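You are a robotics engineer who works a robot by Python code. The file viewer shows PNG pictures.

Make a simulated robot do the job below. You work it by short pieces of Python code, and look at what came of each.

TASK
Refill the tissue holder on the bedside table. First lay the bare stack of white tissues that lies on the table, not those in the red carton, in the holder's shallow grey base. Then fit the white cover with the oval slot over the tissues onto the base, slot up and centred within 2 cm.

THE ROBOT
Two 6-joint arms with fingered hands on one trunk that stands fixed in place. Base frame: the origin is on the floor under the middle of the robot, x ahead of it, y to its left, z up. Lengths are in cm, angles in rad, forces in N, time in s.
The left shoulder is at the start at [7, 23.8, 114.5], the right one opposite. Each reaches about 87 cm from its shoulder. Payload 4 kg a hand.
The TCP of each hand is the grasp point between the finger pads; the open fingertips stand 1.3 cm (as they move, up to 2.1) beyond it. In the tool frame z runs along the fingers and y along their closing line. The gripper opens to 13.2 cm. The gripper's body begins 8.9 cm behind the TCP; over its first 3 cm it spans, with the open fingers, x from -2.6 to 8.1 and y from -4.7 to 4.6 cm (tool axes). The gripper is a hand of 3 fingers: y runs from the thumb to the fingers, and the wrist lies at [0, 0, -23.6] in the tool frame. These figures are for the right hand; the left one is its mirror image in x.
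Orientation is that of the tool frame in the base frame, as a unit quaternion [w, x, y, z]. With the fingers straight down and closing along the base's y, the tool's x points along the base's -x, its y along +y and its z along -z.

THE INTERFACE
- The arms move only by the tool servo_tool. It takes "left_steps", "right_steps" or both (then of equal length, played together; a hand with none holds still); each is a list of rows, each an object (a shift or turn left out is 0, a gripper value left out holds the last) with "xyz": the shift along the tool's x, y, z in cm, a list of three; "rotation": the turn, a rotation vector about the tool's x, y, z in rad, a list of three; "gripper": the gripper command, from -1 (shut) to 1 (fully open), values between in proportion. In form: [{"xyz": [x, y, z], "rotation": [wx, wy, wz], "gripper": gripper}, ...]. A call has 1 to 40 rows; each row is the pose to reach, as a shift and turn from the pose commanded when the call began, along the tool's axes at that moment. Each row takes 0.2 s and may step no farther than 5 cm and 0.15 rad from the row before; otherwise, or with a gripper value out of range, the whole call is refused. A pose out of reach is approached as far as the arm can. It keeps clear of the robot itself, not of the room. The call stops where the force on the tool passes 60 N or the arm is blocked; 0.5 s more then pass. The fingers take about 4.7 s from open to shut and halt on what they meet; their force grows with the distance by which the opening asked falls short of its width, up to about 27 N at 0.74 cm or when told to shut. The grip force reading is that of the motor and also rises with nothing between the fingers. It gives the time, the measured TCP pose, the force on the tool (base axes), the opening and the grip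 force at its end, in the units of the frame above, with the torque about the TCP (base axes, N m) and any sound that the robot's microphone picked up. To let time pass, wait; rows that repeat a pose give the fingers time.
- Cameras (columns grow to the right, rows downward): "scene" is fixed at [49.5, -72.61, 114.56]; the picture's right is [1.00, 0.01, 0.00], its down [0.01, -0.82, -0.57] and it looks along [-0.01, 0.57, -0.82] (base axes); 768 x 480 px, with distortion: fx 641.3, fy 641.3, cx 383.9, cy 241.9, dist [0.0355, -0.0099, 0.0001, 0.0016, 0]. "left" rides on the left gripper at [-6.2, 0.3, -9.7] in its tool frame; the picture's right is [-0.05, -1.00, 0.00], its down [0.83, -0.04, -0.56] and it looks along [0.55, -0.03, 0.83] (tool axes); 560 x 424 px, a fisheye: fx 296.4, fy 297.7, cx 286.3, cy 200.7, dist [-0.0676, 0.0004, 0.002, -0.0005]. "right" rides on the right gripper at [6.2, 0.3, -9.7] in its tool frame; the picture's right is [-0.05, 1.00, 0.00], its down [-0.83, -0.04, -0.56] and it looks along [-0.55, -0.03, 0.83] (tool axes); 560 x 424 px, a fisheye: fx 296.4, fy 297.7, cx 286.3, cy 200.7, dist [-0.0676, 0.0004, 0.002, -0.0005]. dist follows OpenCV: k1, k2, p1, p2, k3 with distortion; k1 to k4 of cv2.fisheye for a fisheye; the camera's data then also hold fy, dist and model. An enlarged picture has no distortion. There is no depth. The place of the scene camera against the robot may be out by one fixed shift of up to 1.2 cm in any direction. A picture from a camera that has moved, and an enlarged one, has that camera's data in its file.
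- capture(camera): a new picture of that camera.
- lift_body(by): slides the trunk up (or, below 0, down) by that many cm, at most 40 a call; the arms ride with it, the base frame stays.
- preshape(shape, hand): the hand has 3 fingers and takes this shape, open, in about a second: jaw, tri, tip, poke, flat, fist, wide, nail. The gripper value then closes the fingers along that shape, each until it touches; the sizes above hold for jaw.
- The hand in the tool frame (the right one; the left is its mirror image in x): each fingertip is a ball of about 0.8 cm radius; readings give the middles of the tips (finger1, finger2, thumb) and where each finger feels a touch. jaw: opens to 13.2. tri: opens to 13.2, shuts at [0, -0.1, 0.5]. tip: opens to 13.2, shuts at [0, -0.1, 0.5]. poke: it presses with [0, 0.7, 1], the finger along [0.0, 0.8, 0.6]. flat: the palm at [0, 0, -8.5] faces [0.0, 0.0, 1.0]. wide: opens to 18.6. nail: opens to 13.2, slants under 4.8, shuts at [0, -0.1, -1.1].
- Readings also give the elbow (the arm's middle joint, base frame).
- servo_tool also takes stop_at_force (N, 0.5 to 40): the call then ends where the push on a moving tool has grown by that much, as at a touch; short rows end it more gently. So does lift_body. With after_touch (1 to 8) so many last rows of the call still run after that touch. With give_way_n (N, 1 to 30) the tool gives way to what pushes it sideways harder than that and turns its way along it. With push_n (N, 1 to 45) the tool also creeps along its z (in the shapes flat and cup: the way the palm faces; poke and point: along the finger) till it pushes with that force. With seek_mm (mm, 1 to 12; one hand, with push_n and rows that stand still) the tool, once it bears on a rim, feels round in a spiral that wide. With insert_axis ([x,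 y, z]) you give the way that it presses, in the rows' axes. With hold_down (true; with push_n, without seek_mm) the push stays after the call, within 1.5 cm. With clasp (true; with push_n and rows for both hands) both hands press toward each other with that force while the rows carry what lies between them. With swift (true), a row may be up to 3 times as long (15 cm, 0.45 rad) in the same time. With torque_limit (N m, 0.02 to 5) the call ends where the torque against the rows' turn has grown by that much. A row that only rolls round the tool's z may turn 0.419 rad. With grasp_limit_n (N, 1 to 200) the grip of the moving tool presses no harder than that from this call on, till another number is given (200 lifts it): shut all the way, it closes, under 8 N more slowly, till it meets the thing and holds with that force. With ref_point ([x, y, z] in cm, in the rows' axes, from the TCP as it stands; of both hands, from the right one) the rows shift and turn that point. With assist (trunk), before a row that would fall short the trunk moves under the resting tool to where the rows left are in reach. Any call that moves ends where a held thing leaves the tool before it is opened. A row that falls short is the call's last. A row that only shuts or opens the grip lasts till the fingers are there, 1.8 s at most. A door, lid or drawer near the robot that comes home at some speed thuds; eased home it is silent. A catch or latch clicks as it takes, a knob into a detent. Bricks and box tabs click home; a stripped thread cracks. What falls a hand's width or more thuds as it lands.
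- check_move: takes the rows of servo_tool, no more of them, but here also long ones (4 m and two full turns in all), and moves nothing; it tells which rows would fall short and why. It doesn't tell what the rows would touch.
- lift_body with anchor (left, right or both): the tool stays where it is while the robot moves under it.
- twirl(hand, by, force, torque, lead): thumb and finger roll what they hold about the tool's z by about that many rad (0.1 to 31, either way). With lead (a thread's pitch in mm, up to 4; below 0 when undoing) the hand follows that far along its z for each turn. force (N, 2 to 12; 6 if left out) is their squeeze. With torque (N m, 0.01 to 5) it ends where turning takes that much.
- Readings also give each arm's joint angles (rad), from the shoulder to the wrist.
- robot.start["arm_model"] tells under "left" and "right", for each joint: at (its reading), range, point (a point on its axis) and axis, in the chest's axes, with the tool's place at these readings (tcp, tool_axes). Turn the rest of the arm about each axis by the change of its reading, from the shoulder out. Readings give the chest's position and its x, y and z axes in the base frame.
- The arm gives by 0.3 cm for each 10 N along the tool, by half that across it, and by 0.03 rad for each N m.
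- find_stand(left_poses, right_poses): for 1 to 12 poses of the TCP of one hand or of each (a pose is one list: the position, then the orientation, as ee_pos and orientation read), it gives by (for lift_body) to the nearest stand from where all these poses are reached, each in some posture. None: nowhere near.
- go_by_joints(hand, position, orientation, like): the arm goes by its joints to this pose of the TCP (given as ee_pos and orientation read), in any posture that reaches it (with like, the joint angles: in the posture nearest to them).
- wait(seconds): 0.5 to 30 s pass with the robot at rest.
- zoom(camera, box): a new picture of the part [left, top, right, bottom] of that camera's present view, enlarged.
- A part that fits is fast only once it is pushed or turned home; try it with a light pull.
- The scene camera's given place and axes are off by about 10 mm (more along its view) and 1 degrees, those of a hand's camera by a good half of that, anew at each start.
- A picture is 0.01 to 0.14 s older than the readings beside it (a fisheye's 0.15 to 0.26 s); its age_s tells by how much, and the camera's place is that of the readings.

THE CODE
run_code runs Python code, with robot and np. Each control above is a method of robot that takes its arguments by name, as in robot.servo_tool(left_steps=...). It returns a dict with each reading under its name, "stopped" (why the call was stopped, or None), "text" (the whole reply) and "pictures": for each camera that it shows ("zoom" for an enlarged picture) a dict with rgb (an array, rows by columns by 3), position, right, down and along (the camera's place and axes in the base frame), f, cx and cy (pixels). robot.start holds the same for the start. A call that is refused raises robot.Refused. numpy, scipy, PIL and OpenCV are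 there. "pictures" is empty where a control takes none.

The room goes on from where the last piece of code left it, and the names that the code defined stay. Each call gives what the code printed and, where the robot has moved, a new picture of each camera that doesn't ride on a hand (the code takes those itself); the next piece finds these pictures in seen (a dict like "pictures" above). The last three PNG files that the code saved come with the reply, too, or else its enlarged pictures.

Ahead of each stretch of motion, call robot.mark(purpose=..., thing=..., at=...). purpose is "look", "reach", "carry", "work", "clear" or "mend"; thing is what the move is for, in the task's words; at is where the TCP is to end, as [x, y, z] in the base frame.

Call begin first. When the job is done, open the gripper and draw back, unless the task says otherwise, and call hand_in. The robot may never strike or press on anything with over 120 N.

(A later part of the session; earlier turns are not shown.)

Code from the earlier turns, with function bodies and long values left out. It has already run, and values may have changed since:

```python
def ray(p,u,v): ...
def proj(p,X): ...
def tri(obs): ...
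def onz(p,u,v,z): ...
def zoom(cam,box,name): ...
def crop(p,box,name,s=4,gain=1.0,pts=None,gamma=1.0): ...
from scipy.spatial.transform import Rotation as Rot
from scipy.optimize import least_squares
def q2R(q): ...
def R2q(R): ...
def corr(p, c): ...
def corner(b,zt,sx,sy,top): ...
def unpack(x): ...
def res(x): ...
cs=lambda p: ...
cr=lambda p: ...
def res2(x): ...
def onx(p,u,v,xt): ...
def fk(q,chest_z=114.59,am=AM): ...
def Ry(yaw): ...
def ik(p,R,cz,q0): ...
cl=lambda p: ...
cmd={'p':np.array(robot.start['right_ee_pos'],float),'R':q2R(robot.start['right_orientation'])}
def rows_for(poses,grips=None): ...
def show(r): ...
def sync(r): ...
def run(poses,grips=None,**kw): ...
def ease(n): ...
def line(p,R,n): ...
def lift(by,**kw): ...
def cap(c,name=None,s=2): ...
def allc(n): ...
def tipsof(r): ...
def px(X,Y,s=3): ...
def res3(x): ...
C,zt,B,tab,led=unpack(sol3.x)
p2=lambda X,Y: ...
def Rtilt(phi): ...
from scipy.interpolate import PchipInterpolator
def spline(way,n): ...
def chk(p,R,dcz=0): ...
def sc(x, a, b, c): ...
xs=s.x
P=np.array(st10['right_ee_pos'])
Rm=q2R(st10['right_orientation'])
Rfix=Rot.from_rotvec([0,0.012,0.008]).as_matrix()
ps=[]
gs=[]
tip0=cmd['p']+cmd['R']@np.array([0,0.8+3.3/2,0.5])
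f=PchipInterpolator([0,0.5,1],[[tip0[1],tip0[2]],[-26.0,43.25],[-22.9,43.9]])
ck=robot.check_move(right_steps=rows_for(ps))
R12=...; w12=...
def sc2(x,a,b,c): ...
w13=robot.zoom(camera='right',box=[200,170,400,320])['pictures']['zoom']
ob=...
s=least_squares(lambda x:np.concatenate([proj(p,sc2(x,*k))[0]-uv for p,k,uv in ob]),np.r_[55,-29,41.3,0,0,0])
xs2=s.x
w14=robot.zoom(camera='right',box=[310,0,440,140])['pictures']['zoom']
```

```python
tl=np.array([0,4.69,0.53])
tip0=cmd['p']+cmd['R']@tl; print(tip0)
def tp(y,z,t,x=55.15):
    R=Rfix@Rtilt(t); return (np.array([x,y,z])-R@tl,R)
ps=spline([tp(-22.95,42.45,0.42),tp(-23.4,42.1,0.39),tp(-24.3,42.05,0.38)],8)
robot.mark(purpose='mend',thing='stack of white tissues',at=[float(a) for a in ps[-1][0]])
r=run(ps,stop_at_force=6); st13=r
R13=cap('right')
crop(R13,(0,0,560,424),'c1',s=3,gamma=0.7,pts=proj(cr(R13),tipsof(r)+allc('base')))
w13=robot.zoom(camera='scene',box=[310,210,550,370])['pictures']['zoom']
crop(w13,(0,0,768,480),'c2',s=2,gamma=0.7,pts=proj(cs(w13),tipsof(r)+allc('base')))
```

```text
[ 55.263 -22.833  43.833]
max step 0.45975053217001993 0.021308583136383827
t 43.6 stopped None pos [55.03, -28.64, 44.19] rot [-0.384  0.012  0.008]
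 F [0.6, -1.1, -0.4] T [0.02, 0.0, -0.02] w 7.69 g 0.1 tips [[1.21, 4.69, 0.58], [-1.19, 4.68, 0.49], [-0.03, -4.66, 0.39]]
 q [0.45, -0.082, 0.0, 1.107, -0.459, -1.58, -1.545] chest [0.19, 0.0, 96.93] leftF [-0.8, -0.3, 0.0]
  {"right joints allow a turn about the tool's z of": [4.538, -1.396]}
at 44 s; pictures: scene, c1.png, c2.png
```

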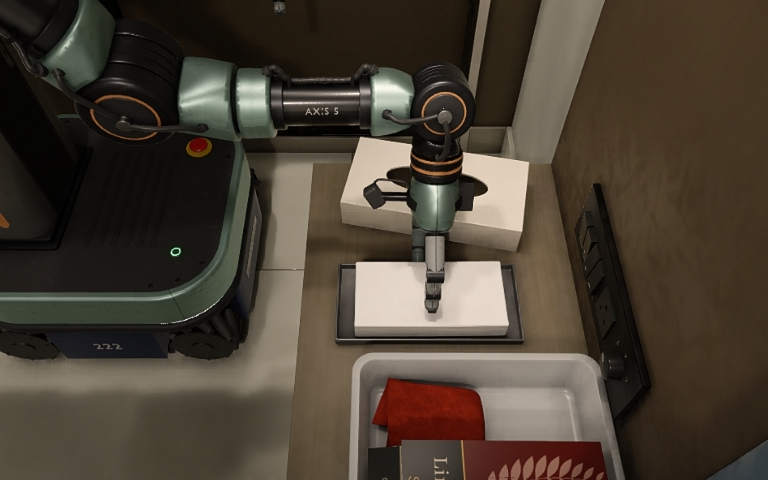

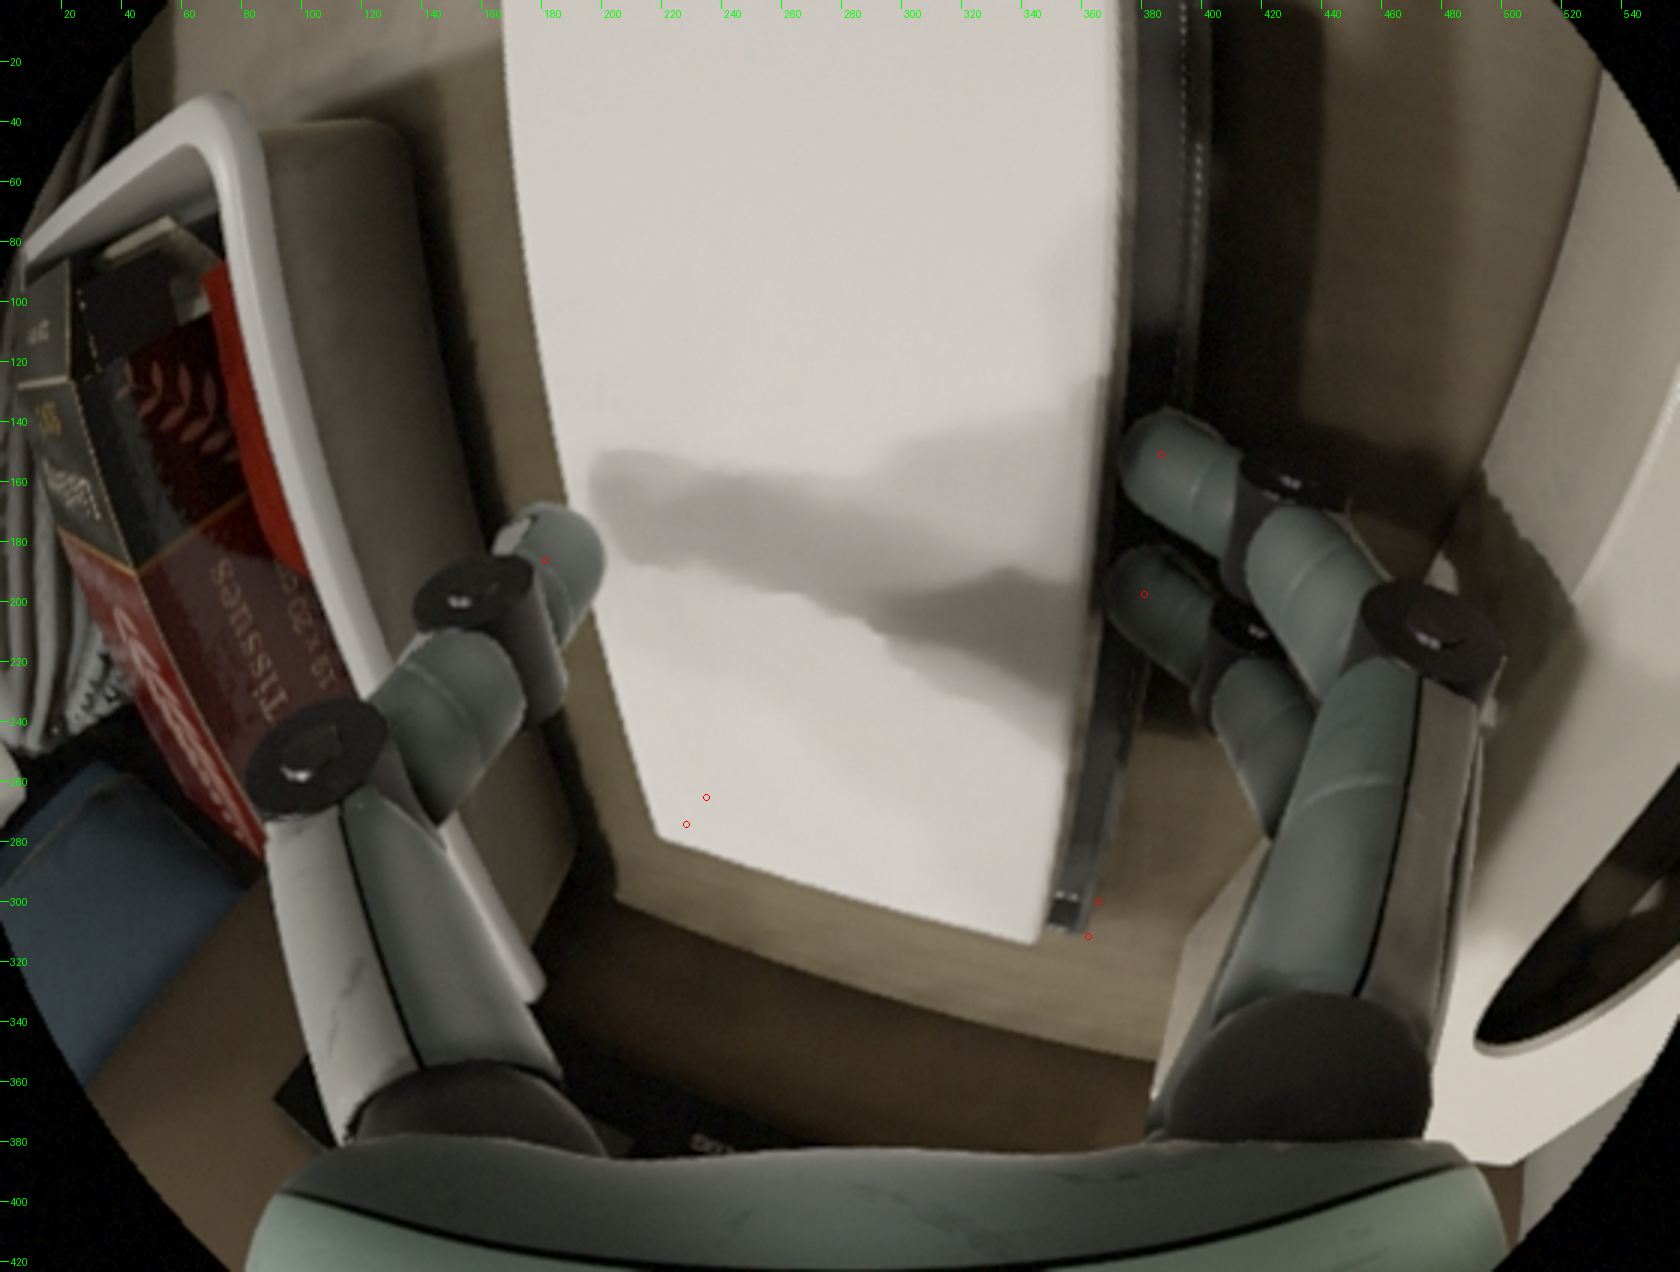

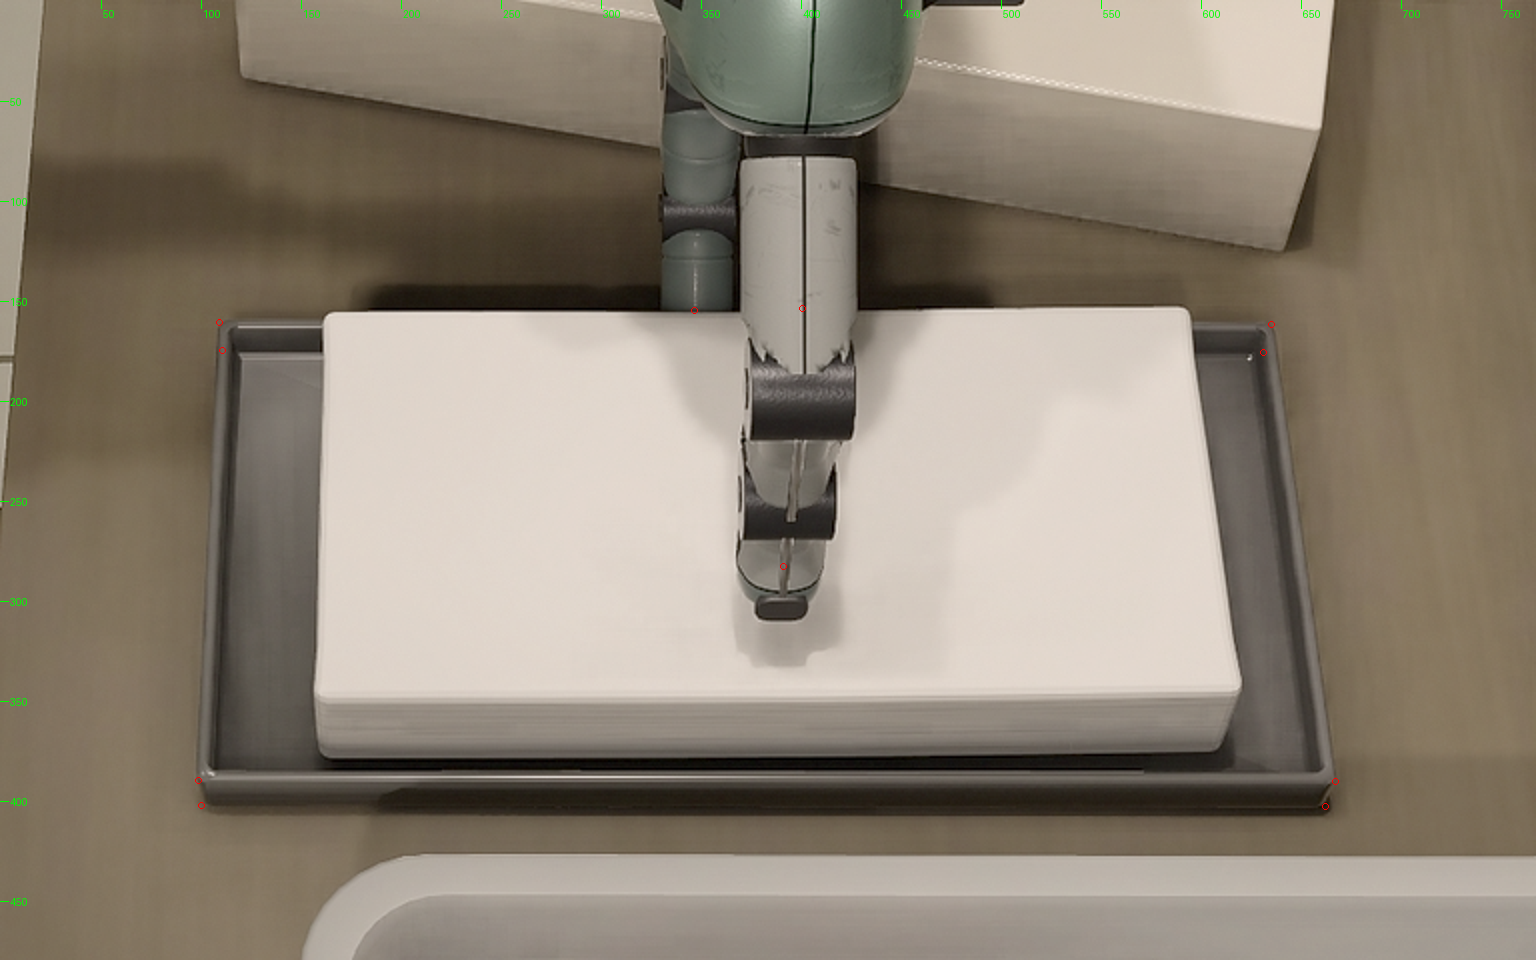

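```python
cv_=B['cover']; yawC=cv_[2]
robot.mark(purpose='reach',thing='white cover with the oval slot',at=[float(cv_[0]),float(cv_[1]),43.5])
r=lift(4.2)
ps=spline([([55.8,-22,49.0],Rot.from_rotvec([0,0,-0.08]).as_matrix()@Rtilt(0.13)),([cv_[0]+0.05,cv_[1]+0.05,48.0],Ry(yawC))],10)
ck=robot.check_move(right_steps=rows_for(ps)); print(ck['text'])
if 'every row is in reach' in ck['text']:
    r=run(ps,[1]*10)
    r=robot.preshape(shape='wide',hand='right'); show(r); st14=r
    R14=cap('right')
    crop(R14,(0,0,560,424),'c1',s=3,gamma=0.8,pts=proj(cr(R14),tipsof(r)+allc('base')+allc('cover')))
    w14=robot.zoom(camera='scene',box=[290,100,590,360])['pictures']['zoom']
    crop(w14,(0,0,768,480),'c2',s=2,gamma=0.8,pts=proj(cs(w14),tipsof(r)+allc('base')+allc('cover')))
    b14=robot.zoom(camera='scene',box=[310,210,550,370])['pictures']['zoom']
    crop(b14,(0,0,768,480),'c3',s=2,gamma=0.8)
```

```text
t 44.8 stopped None pos [55.06, -28.67, 48.28] rot [-0.386  0.01   0.01 ]
 F [-0.4, 0.2, -0.2] T [-0.02, -0.02, -0.02] w 7.69 g 0.0 tips [[1.21, 4.69, 0.58], [-1.19, 4.68, 0.49], [-0.03, -4.66, 0.39]]
 q [0.452, -0.082, 0.0, 1.105, -0.461, -1.58, -1.543] chest [0.14, 0.05, 101.16] leftF [0.2, 0.3, 0.9]
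max step 2.000907587096445 0.06680595739180721
every row is in reach
right fingertips at the last pose, as now bent (base frame): [[56.3, -8.0, 47.4], [58.7, -8.4, 47.4], [55.6, -17.4, 47.5]]
t 47.2 stopped None pos [56.86, -12.8, 47.87] rot [-0.005 -0.007 -0.196]
 F [0.3, -0.5, 0.6] T [-0.03, -0.05, 0.02] w 13.01 g 0.0 tips [[1.24, 7.36, 0.44], [-1.15, 7.44, 0.53], [-0.03, -7.47, 0.45]]
 q [0.531, -0.215, 0.0, 0.995, -0.188, -1.531, -1.257] chest [0.14, 0.08, 101.16] leftF [-0.3, 0.2, -0.3]
  {"right joints allow a turn about the tool's z of": [4.189, -1.745]}
t 48.1 stopped None pos [56.68, -12.73, 47.91] rot [-0.004 -0.004 -0.196]
 F [0.7, -0.1, 0.4] T [0.0, -0.02, 0.01] w 18.58 g 0.0 tips [[1.23, 10.06, -1.22], [-1.15, 10.17, -1.24], [0.03, -10.17, -1.55]]
 q [0.527, -0.215, 0.0, 0.998, -0.188, -1.531, -1.258] chest [0.14, 0.07, 101.16] leftF [0.0, -0.1, 0.1]
at 48 s; pictures: scene, c1.png, c2.png, c3.png
```

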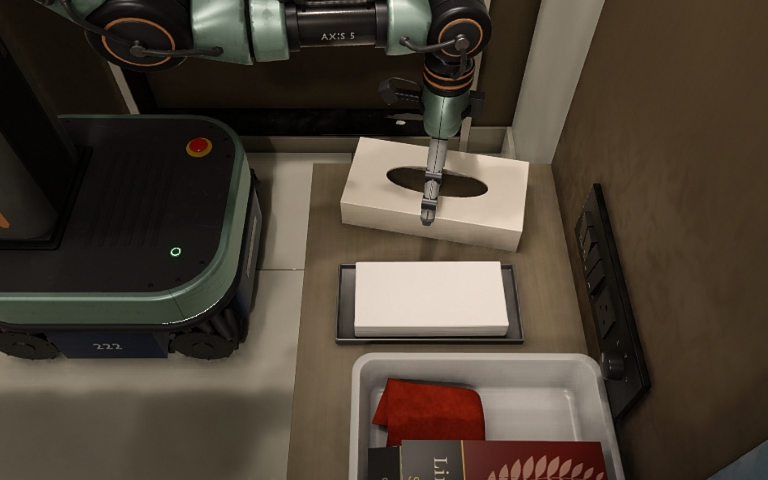

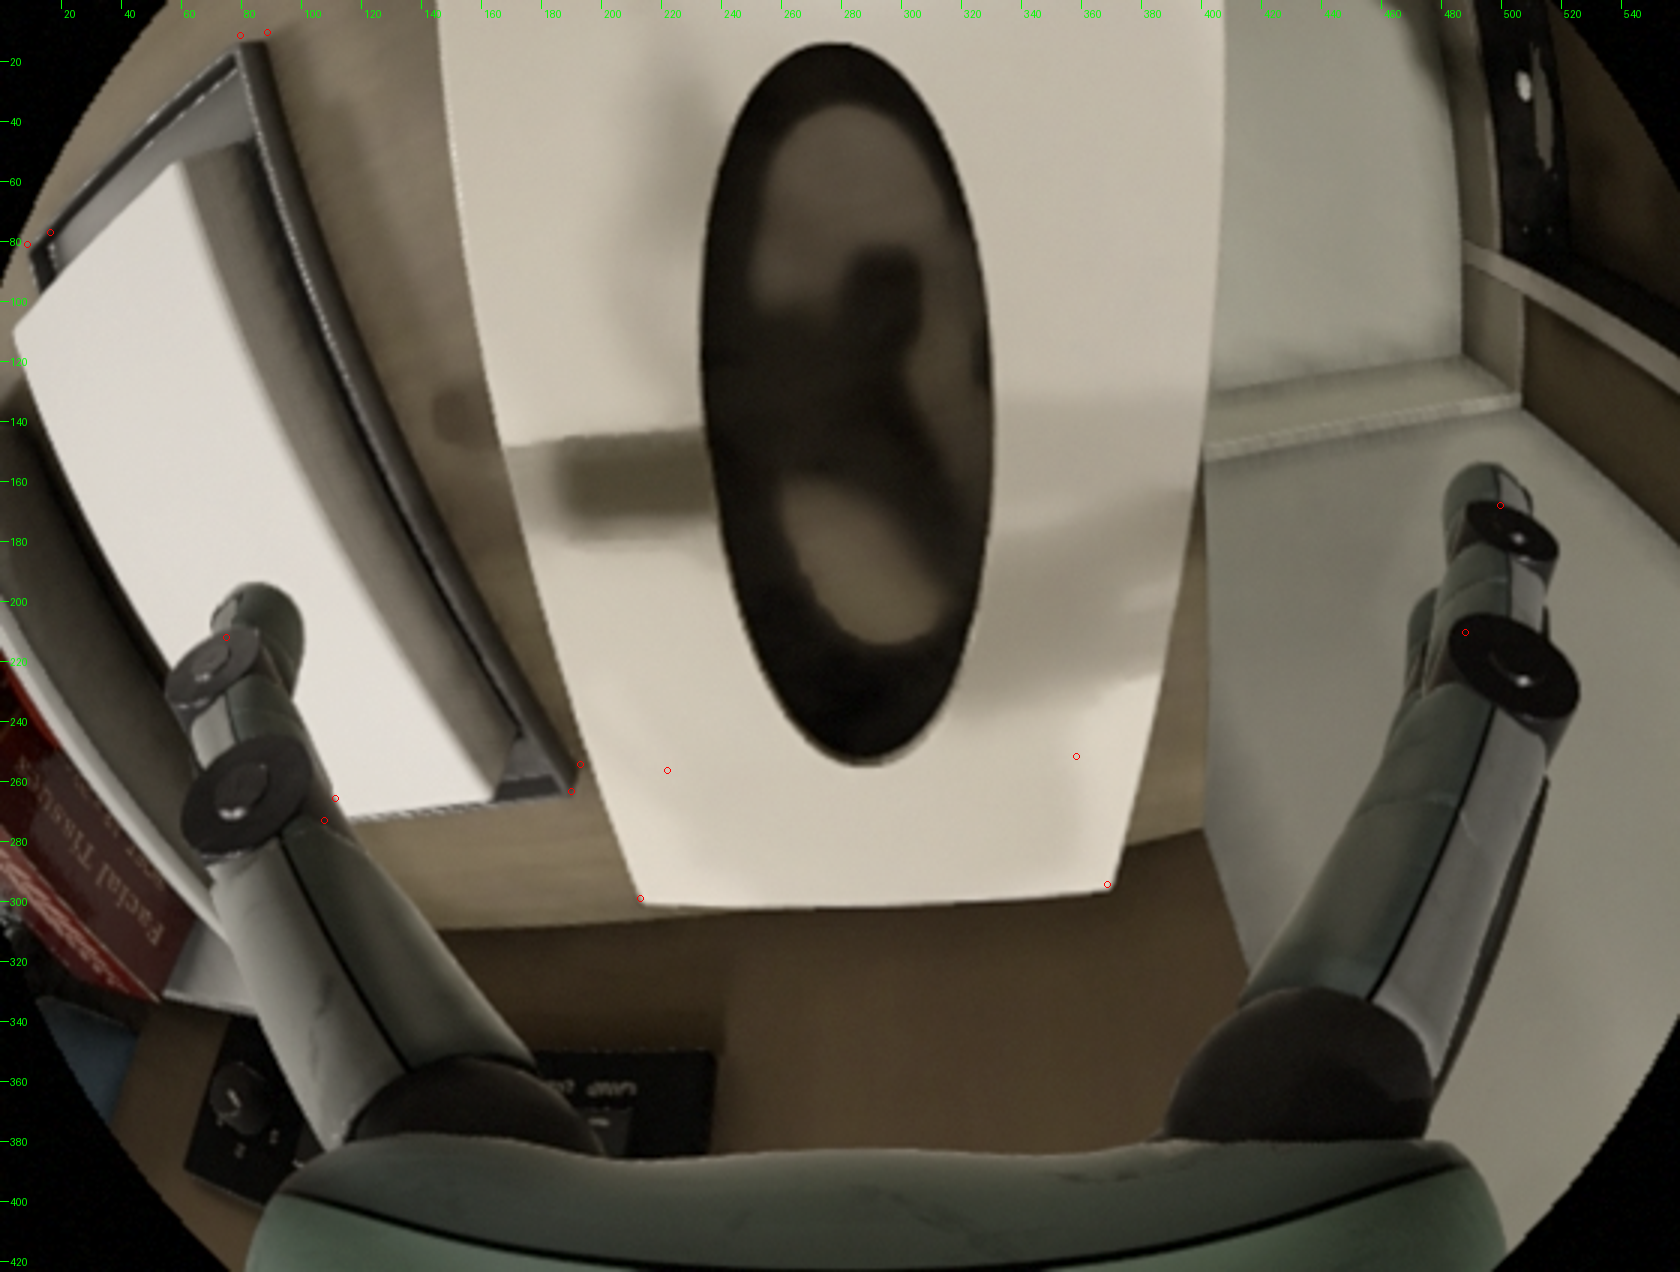

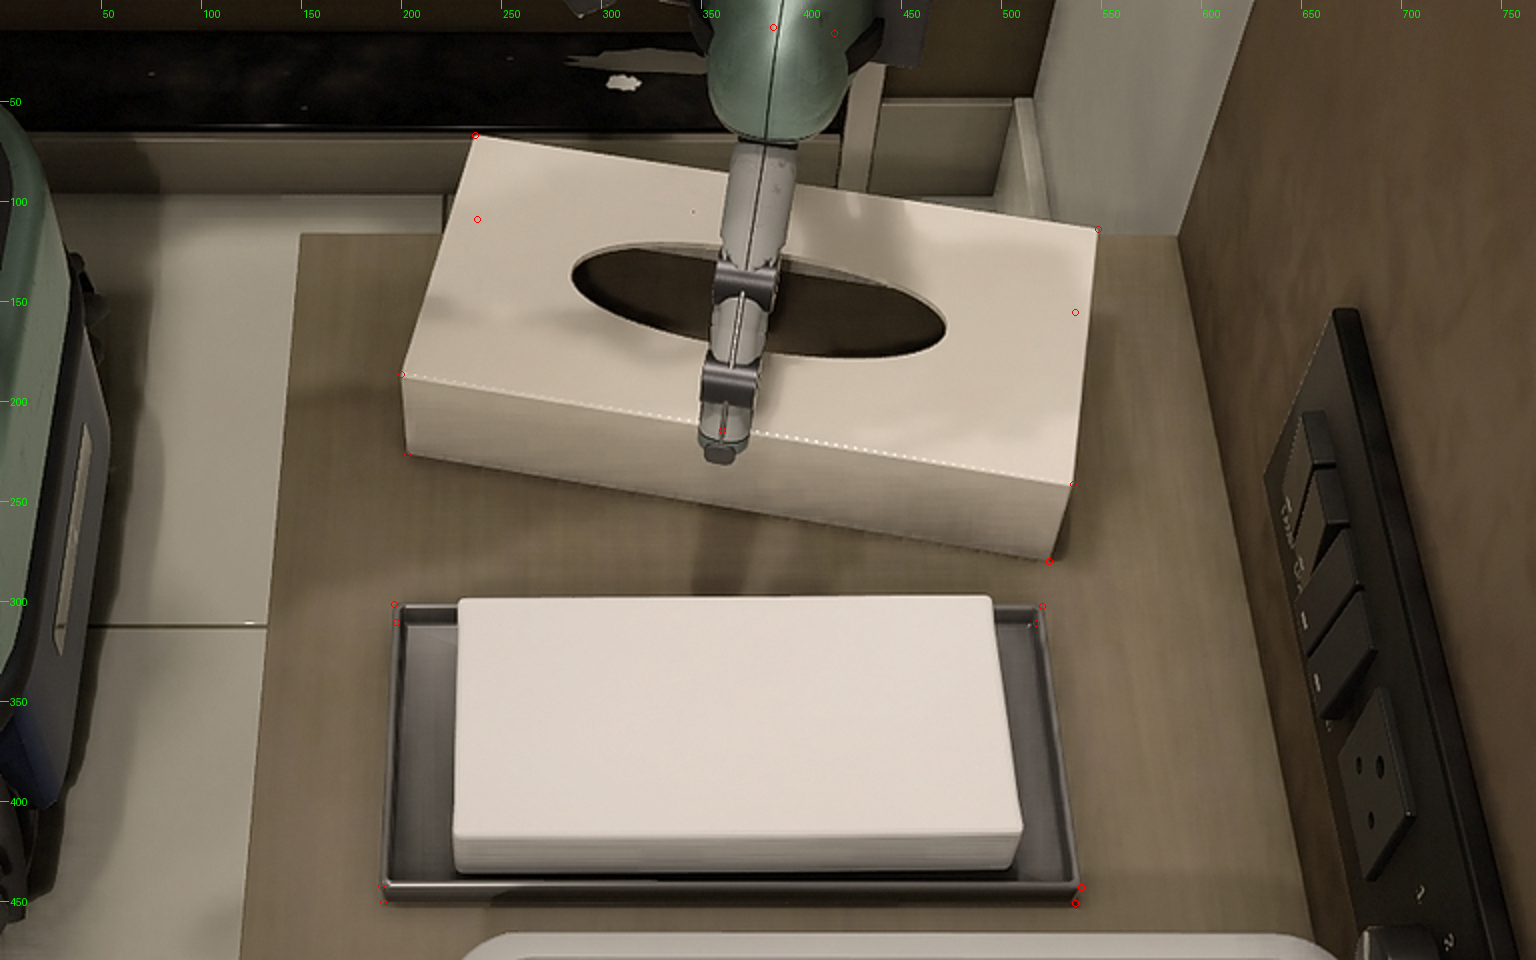

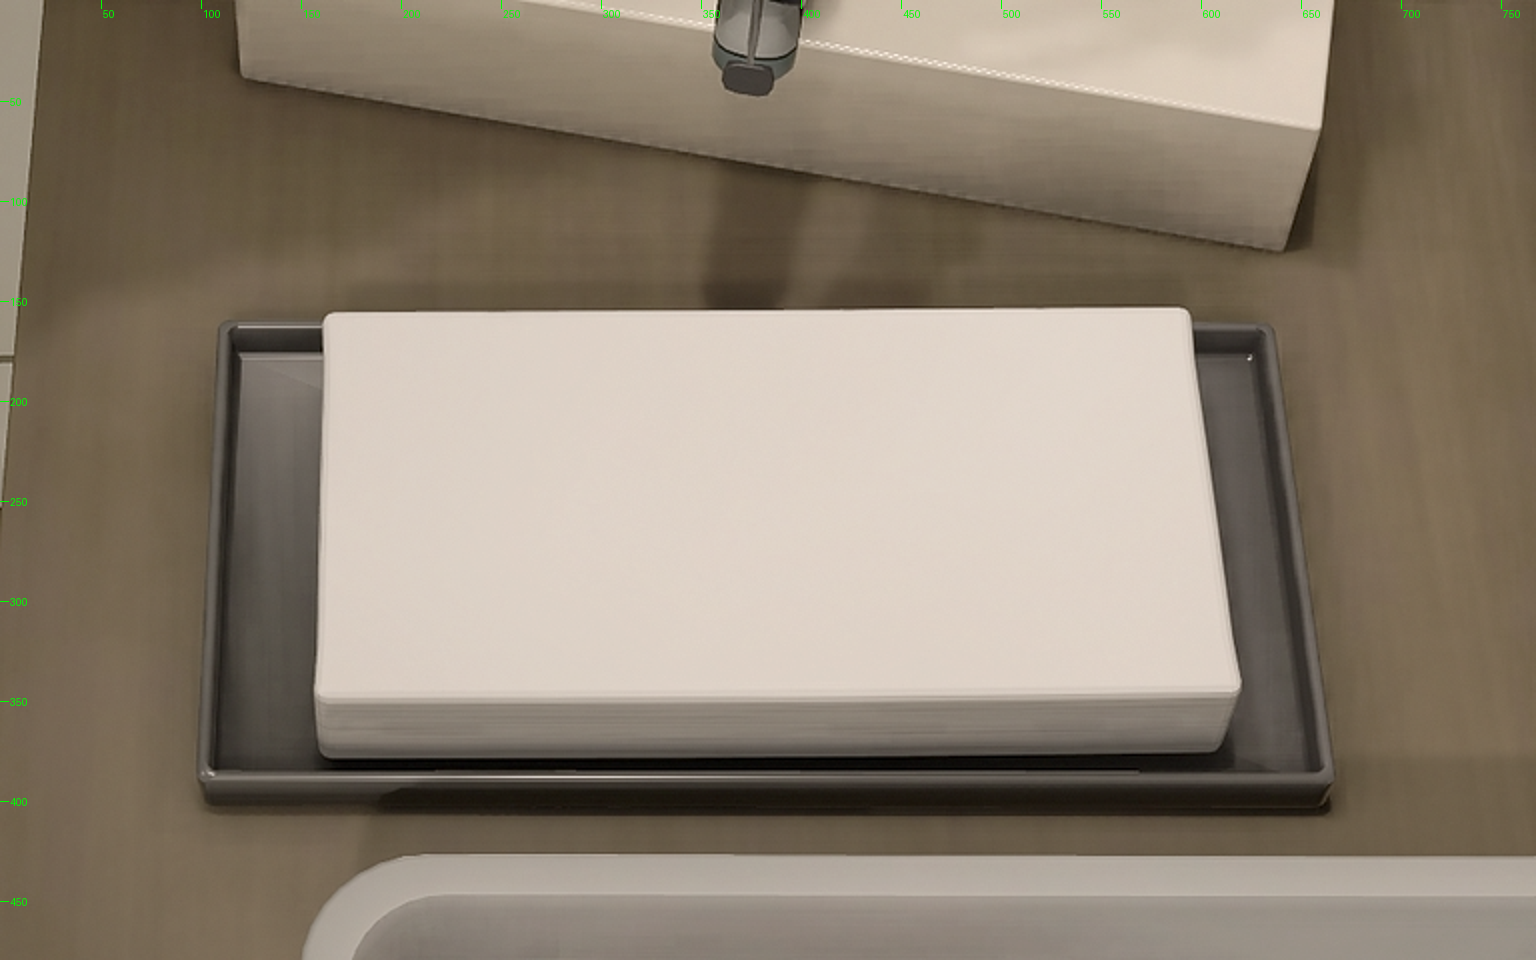

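```python
ps=line([cv_[0]+0.05,cv_[1]+0.03,43.3],Ry(yawC-0.003),7)
ck=robot.check_move(right_steps=rows_for(ps)); print(ck['text'])
if 'every row is in reach' in ck['text']:
    r=run(ps,[0.53]*7)
    tz=[t[2] for t in tipsof(r)]; print(tz)
    if not r['stopped'] and max(tz)<43.6:
        r=run([(cmd['p'],cmd['R'])],[-1],grasp_limit_n=14)
    st15=r; print(r['text'])
    R15=cap('right')
    crop(R15,(0,0,560,424),'c1',s=3,gamma=0.8,pts=proj(cr(R15),tipsof(r)+allc('base')+allc('cover')))
    w15=robot.zoom(camera='scene',box=[320,110,560,270])['pictures']['zoom']
    crop(w15,(0,0,768,480),'c2',s=2,gamma=0.8,pts=proj(cs(w15),tipsof(r)+allc('cover')))
```

```text
every row is in reach
right fingertips at the last pose, as now bent (base frame): [[57.4, -2.6, 44.4], [59.8, -3.1, 44.4], [54.5, -22.8, 44.7]]
t 50.0 stopped None pos [56.55, -12.77, 43.1] rot [-0.003 -0.006 -0.204]
 F [-0.5, -0.3, 0.8] T [0.01, 0.0, -0.02] w 14.09 g 0.1 tips [[1.2, 8.04, 0.13], [-1.22, 8.01, 0.23], [0.01, -8.12, 0.1]]
 q [0.571, -0.195, 0.0, 0.78, -0.171, -1.358, -1.223] chest [0.14, 0.07, 101.16] leftF [-0.5, 0.6, 0.0]
  {"right joints allow a turn about the tool's z of": [4.189, -1.745]}
[np.float64(42.93528640340969), np.float64(42.850817938471195), np.float64(43.02727492448338)]
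t 51.3 stopped None pos [56.56, -12.87, 43.23] rot [-0.006 -0.005 -0.206]
 F [-0.6, -0.3, 2.7] T [-0.24, 0.1, 0.02] w 12.65 g 14.3 tips [[1.17, 7.0, 0.49], [-1.21, 6.86, 0.55], [0.02, -7.32, 0.4]]
 q [0.571, -0.197, 0.0, 0.782, -0.176, -1.361, -1.222] chest [0.11, 0.08, 101.16] leftF [0.8, -0.4, -0.5]
  {'left_mean force': [-0.15, -0.09, 0.01], 'right_mean force': [0.17, -0.01, 1.45], 'right_touch': [[1.15, 6.31, -1.62], [-1.2, 6.27, -1.53], [0.03, -6.34, -1.47]], "right joints allow a turn about the tool's z of": [4.189, -1.745]}
time_s: 51.3
left_ee_pos: [32.63, 23.86, 56.36]
left_orientation: [0.0, 0.001, 1.0, -0.001]
left_wrist_force: [0.8, -0.4, -0.5]
left_mean force: [-0.15, -0.09, 0.01]
left_ft_torque: [-0.03, 0.0, 0.0]
left_width: 13.18
left_gripper_force: 0.1
left_shape: jaw
left_fingertips: [[-1.27, 7.42, 0.52], [1.23, 7.4, 0.47], [-0.03, -7.46, 0.36]]
left_joint angles: [-0.222, 0.003, 0.0, 2.236, 0.002, -2.014, 1.573]
left_elbow: [2.95, 23.86, 69.1]
right_ee_pos: [56.56, -12.87, 43.23]
right_orientation: [0.002, 0.103, 0.995, -0.003]
right_wrist_force: [-0.6, -0.3, 2.7]
right_mean force: [0.17, -0.01, 1.45]
right_ft_torque: [-0.24, 0.1, 0.02]
right_width: 12.65
right_gripper_force: 14.3
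right_shape: wide
right_fingertips: [[1.17, 7.0, 0.49], [-1.21, 6.86, 0.55], [0.02, -7.32, 0.4]]
right_touch: [[1.15, 6.31, -1.62], [-1.2, 6.27, -1.53], [0.03, -6.34, -1.47]]
right_joint angles: [0.571, -0.197, 0.0, 0.782, -0.176, -1.361, -1.222]
right_elbow: [26.65, -17.61, 76.63]
right joints allow a turn about the tool's z of: [4.189, -1.745]
trunk travel left (down, up): [-45.8, 48.2]
chest position: [0.11, 0.08, 101.16]
chest axes: [[1.0, 0.0, -0.0017], [0.0, 1.0, -0.0004], [0.0017, 0.0004, 1.0]]
at 51 s; pictures: scene, c1.png, c2.png
```

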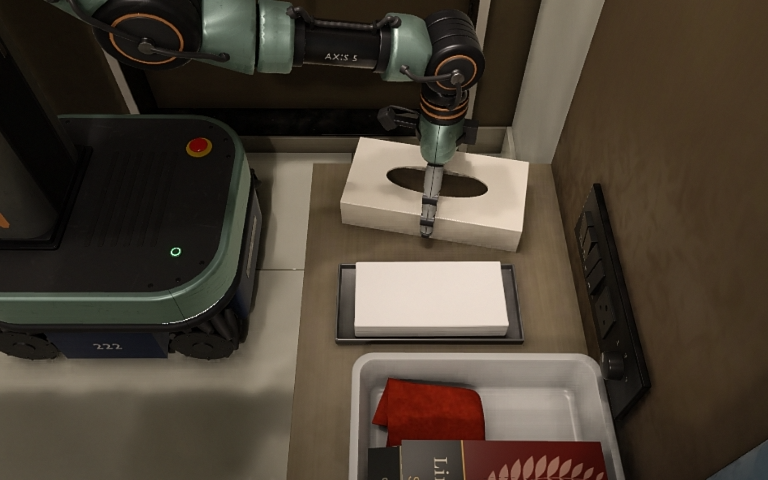

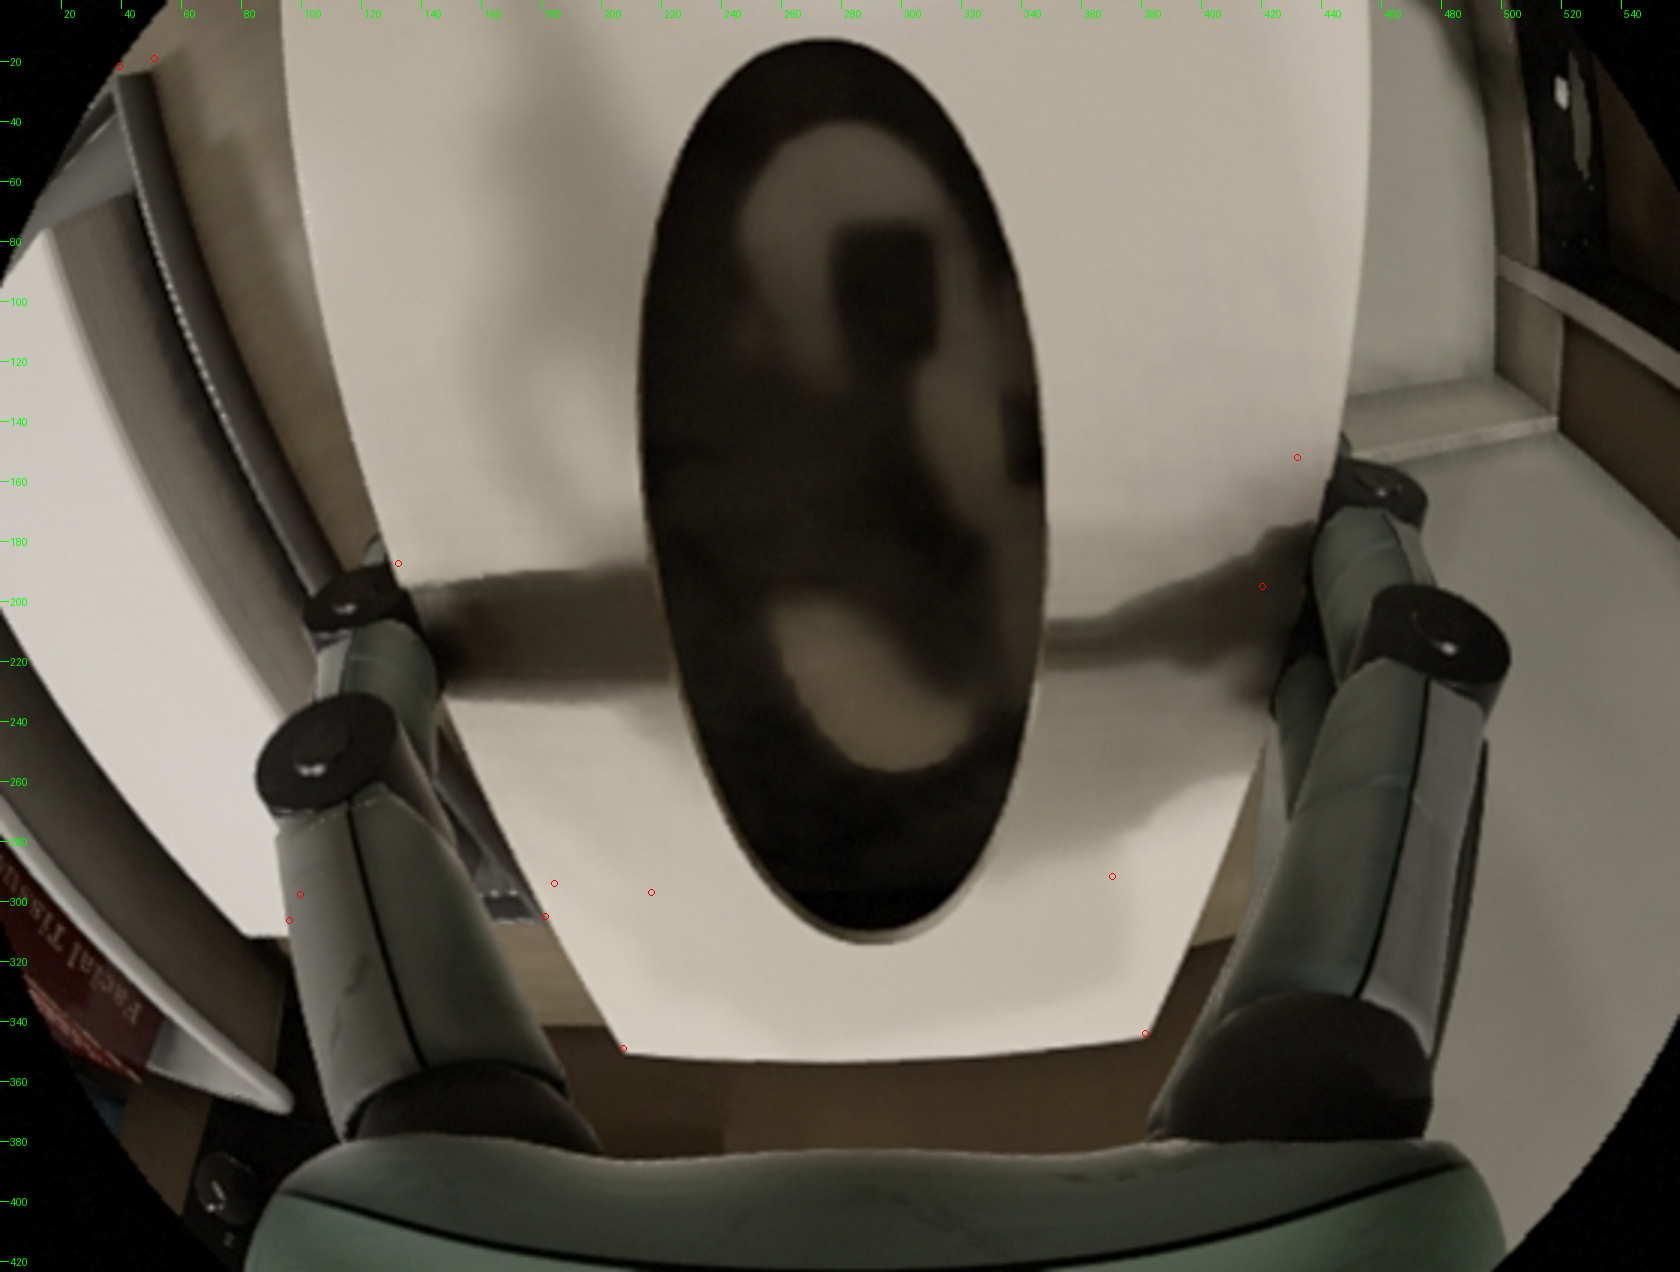

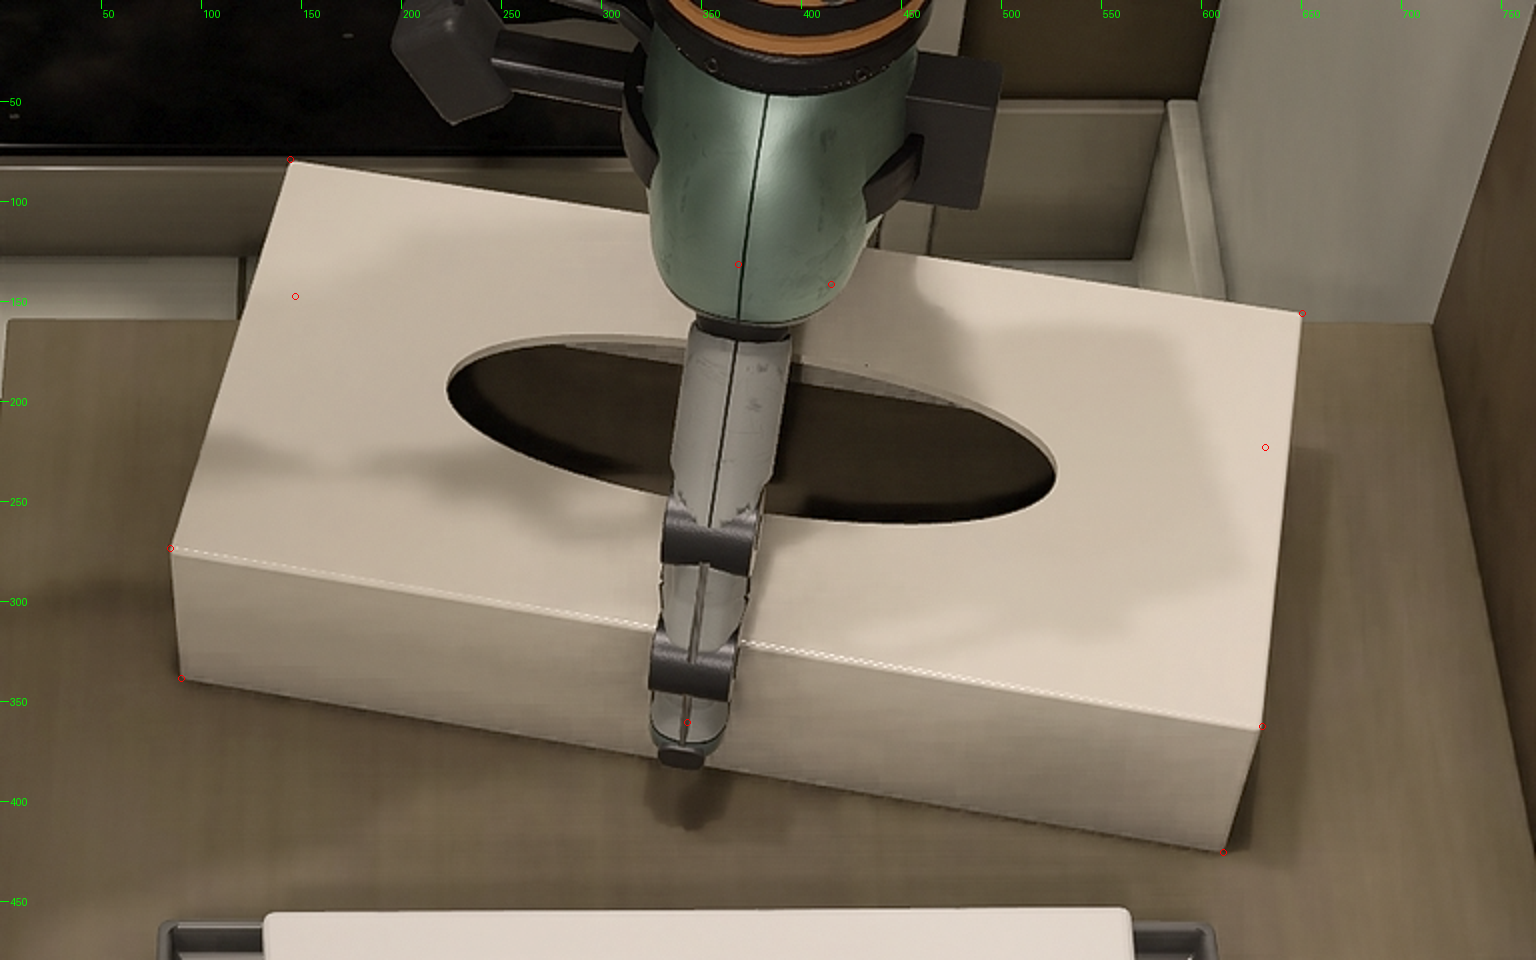

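```python
robot.mark(purpose='carry',thing='white cover with the oval slot',at=[54.95,-29.85,43.3])
r=run(line(cmd['p']+[0,-0.3,3.0],cmd['R'],6)); st16=r
R16=cap('right')
crop(R16,(0,0,560,424),'c1',s=3,gamma=0.8)
w16=robot.zoom(camera='scene',box=[320,110,560,270])['pictures']['zoom']
crop(w16,(0,0,768,480),'c2',s=2,gamma=0.8,pts=proj(cs(w16),np.array(allc('cover'))+np.array(r['right_ee_pos'])-np.array(st15['right_ee_pos'])))
```

```text
t 52.8 stopped None pos [56.59, -13.07, 46.1] rot [-0.002 -0.    -0.208]
 F [-0.5, -0.5, -2.3] T [0.0, 0.01, 0.0] w 12.66 g 14.1 tips [[1.17, 7.0, 0.49], [-1.21, 6.86, 0.55], [0.01, -7.26, 0.49]]
 q [0.532, -0.202, 0.0, 0.941, -0.178, -1.48, -1.246] chest [0.15, 0.07, 101.16] leftF [0.2, 0.3, 0.4]
  {'right_touch': [[1.19, 6.25, -1.53], [-1.2, 6.31, 0.39], [-0.05, -6.41, -1.01]], "right joints allow a turn about the tool's z of": [4.189, -1.745]}
at 53 s; pictures: scene, c1.png, c2.png
```

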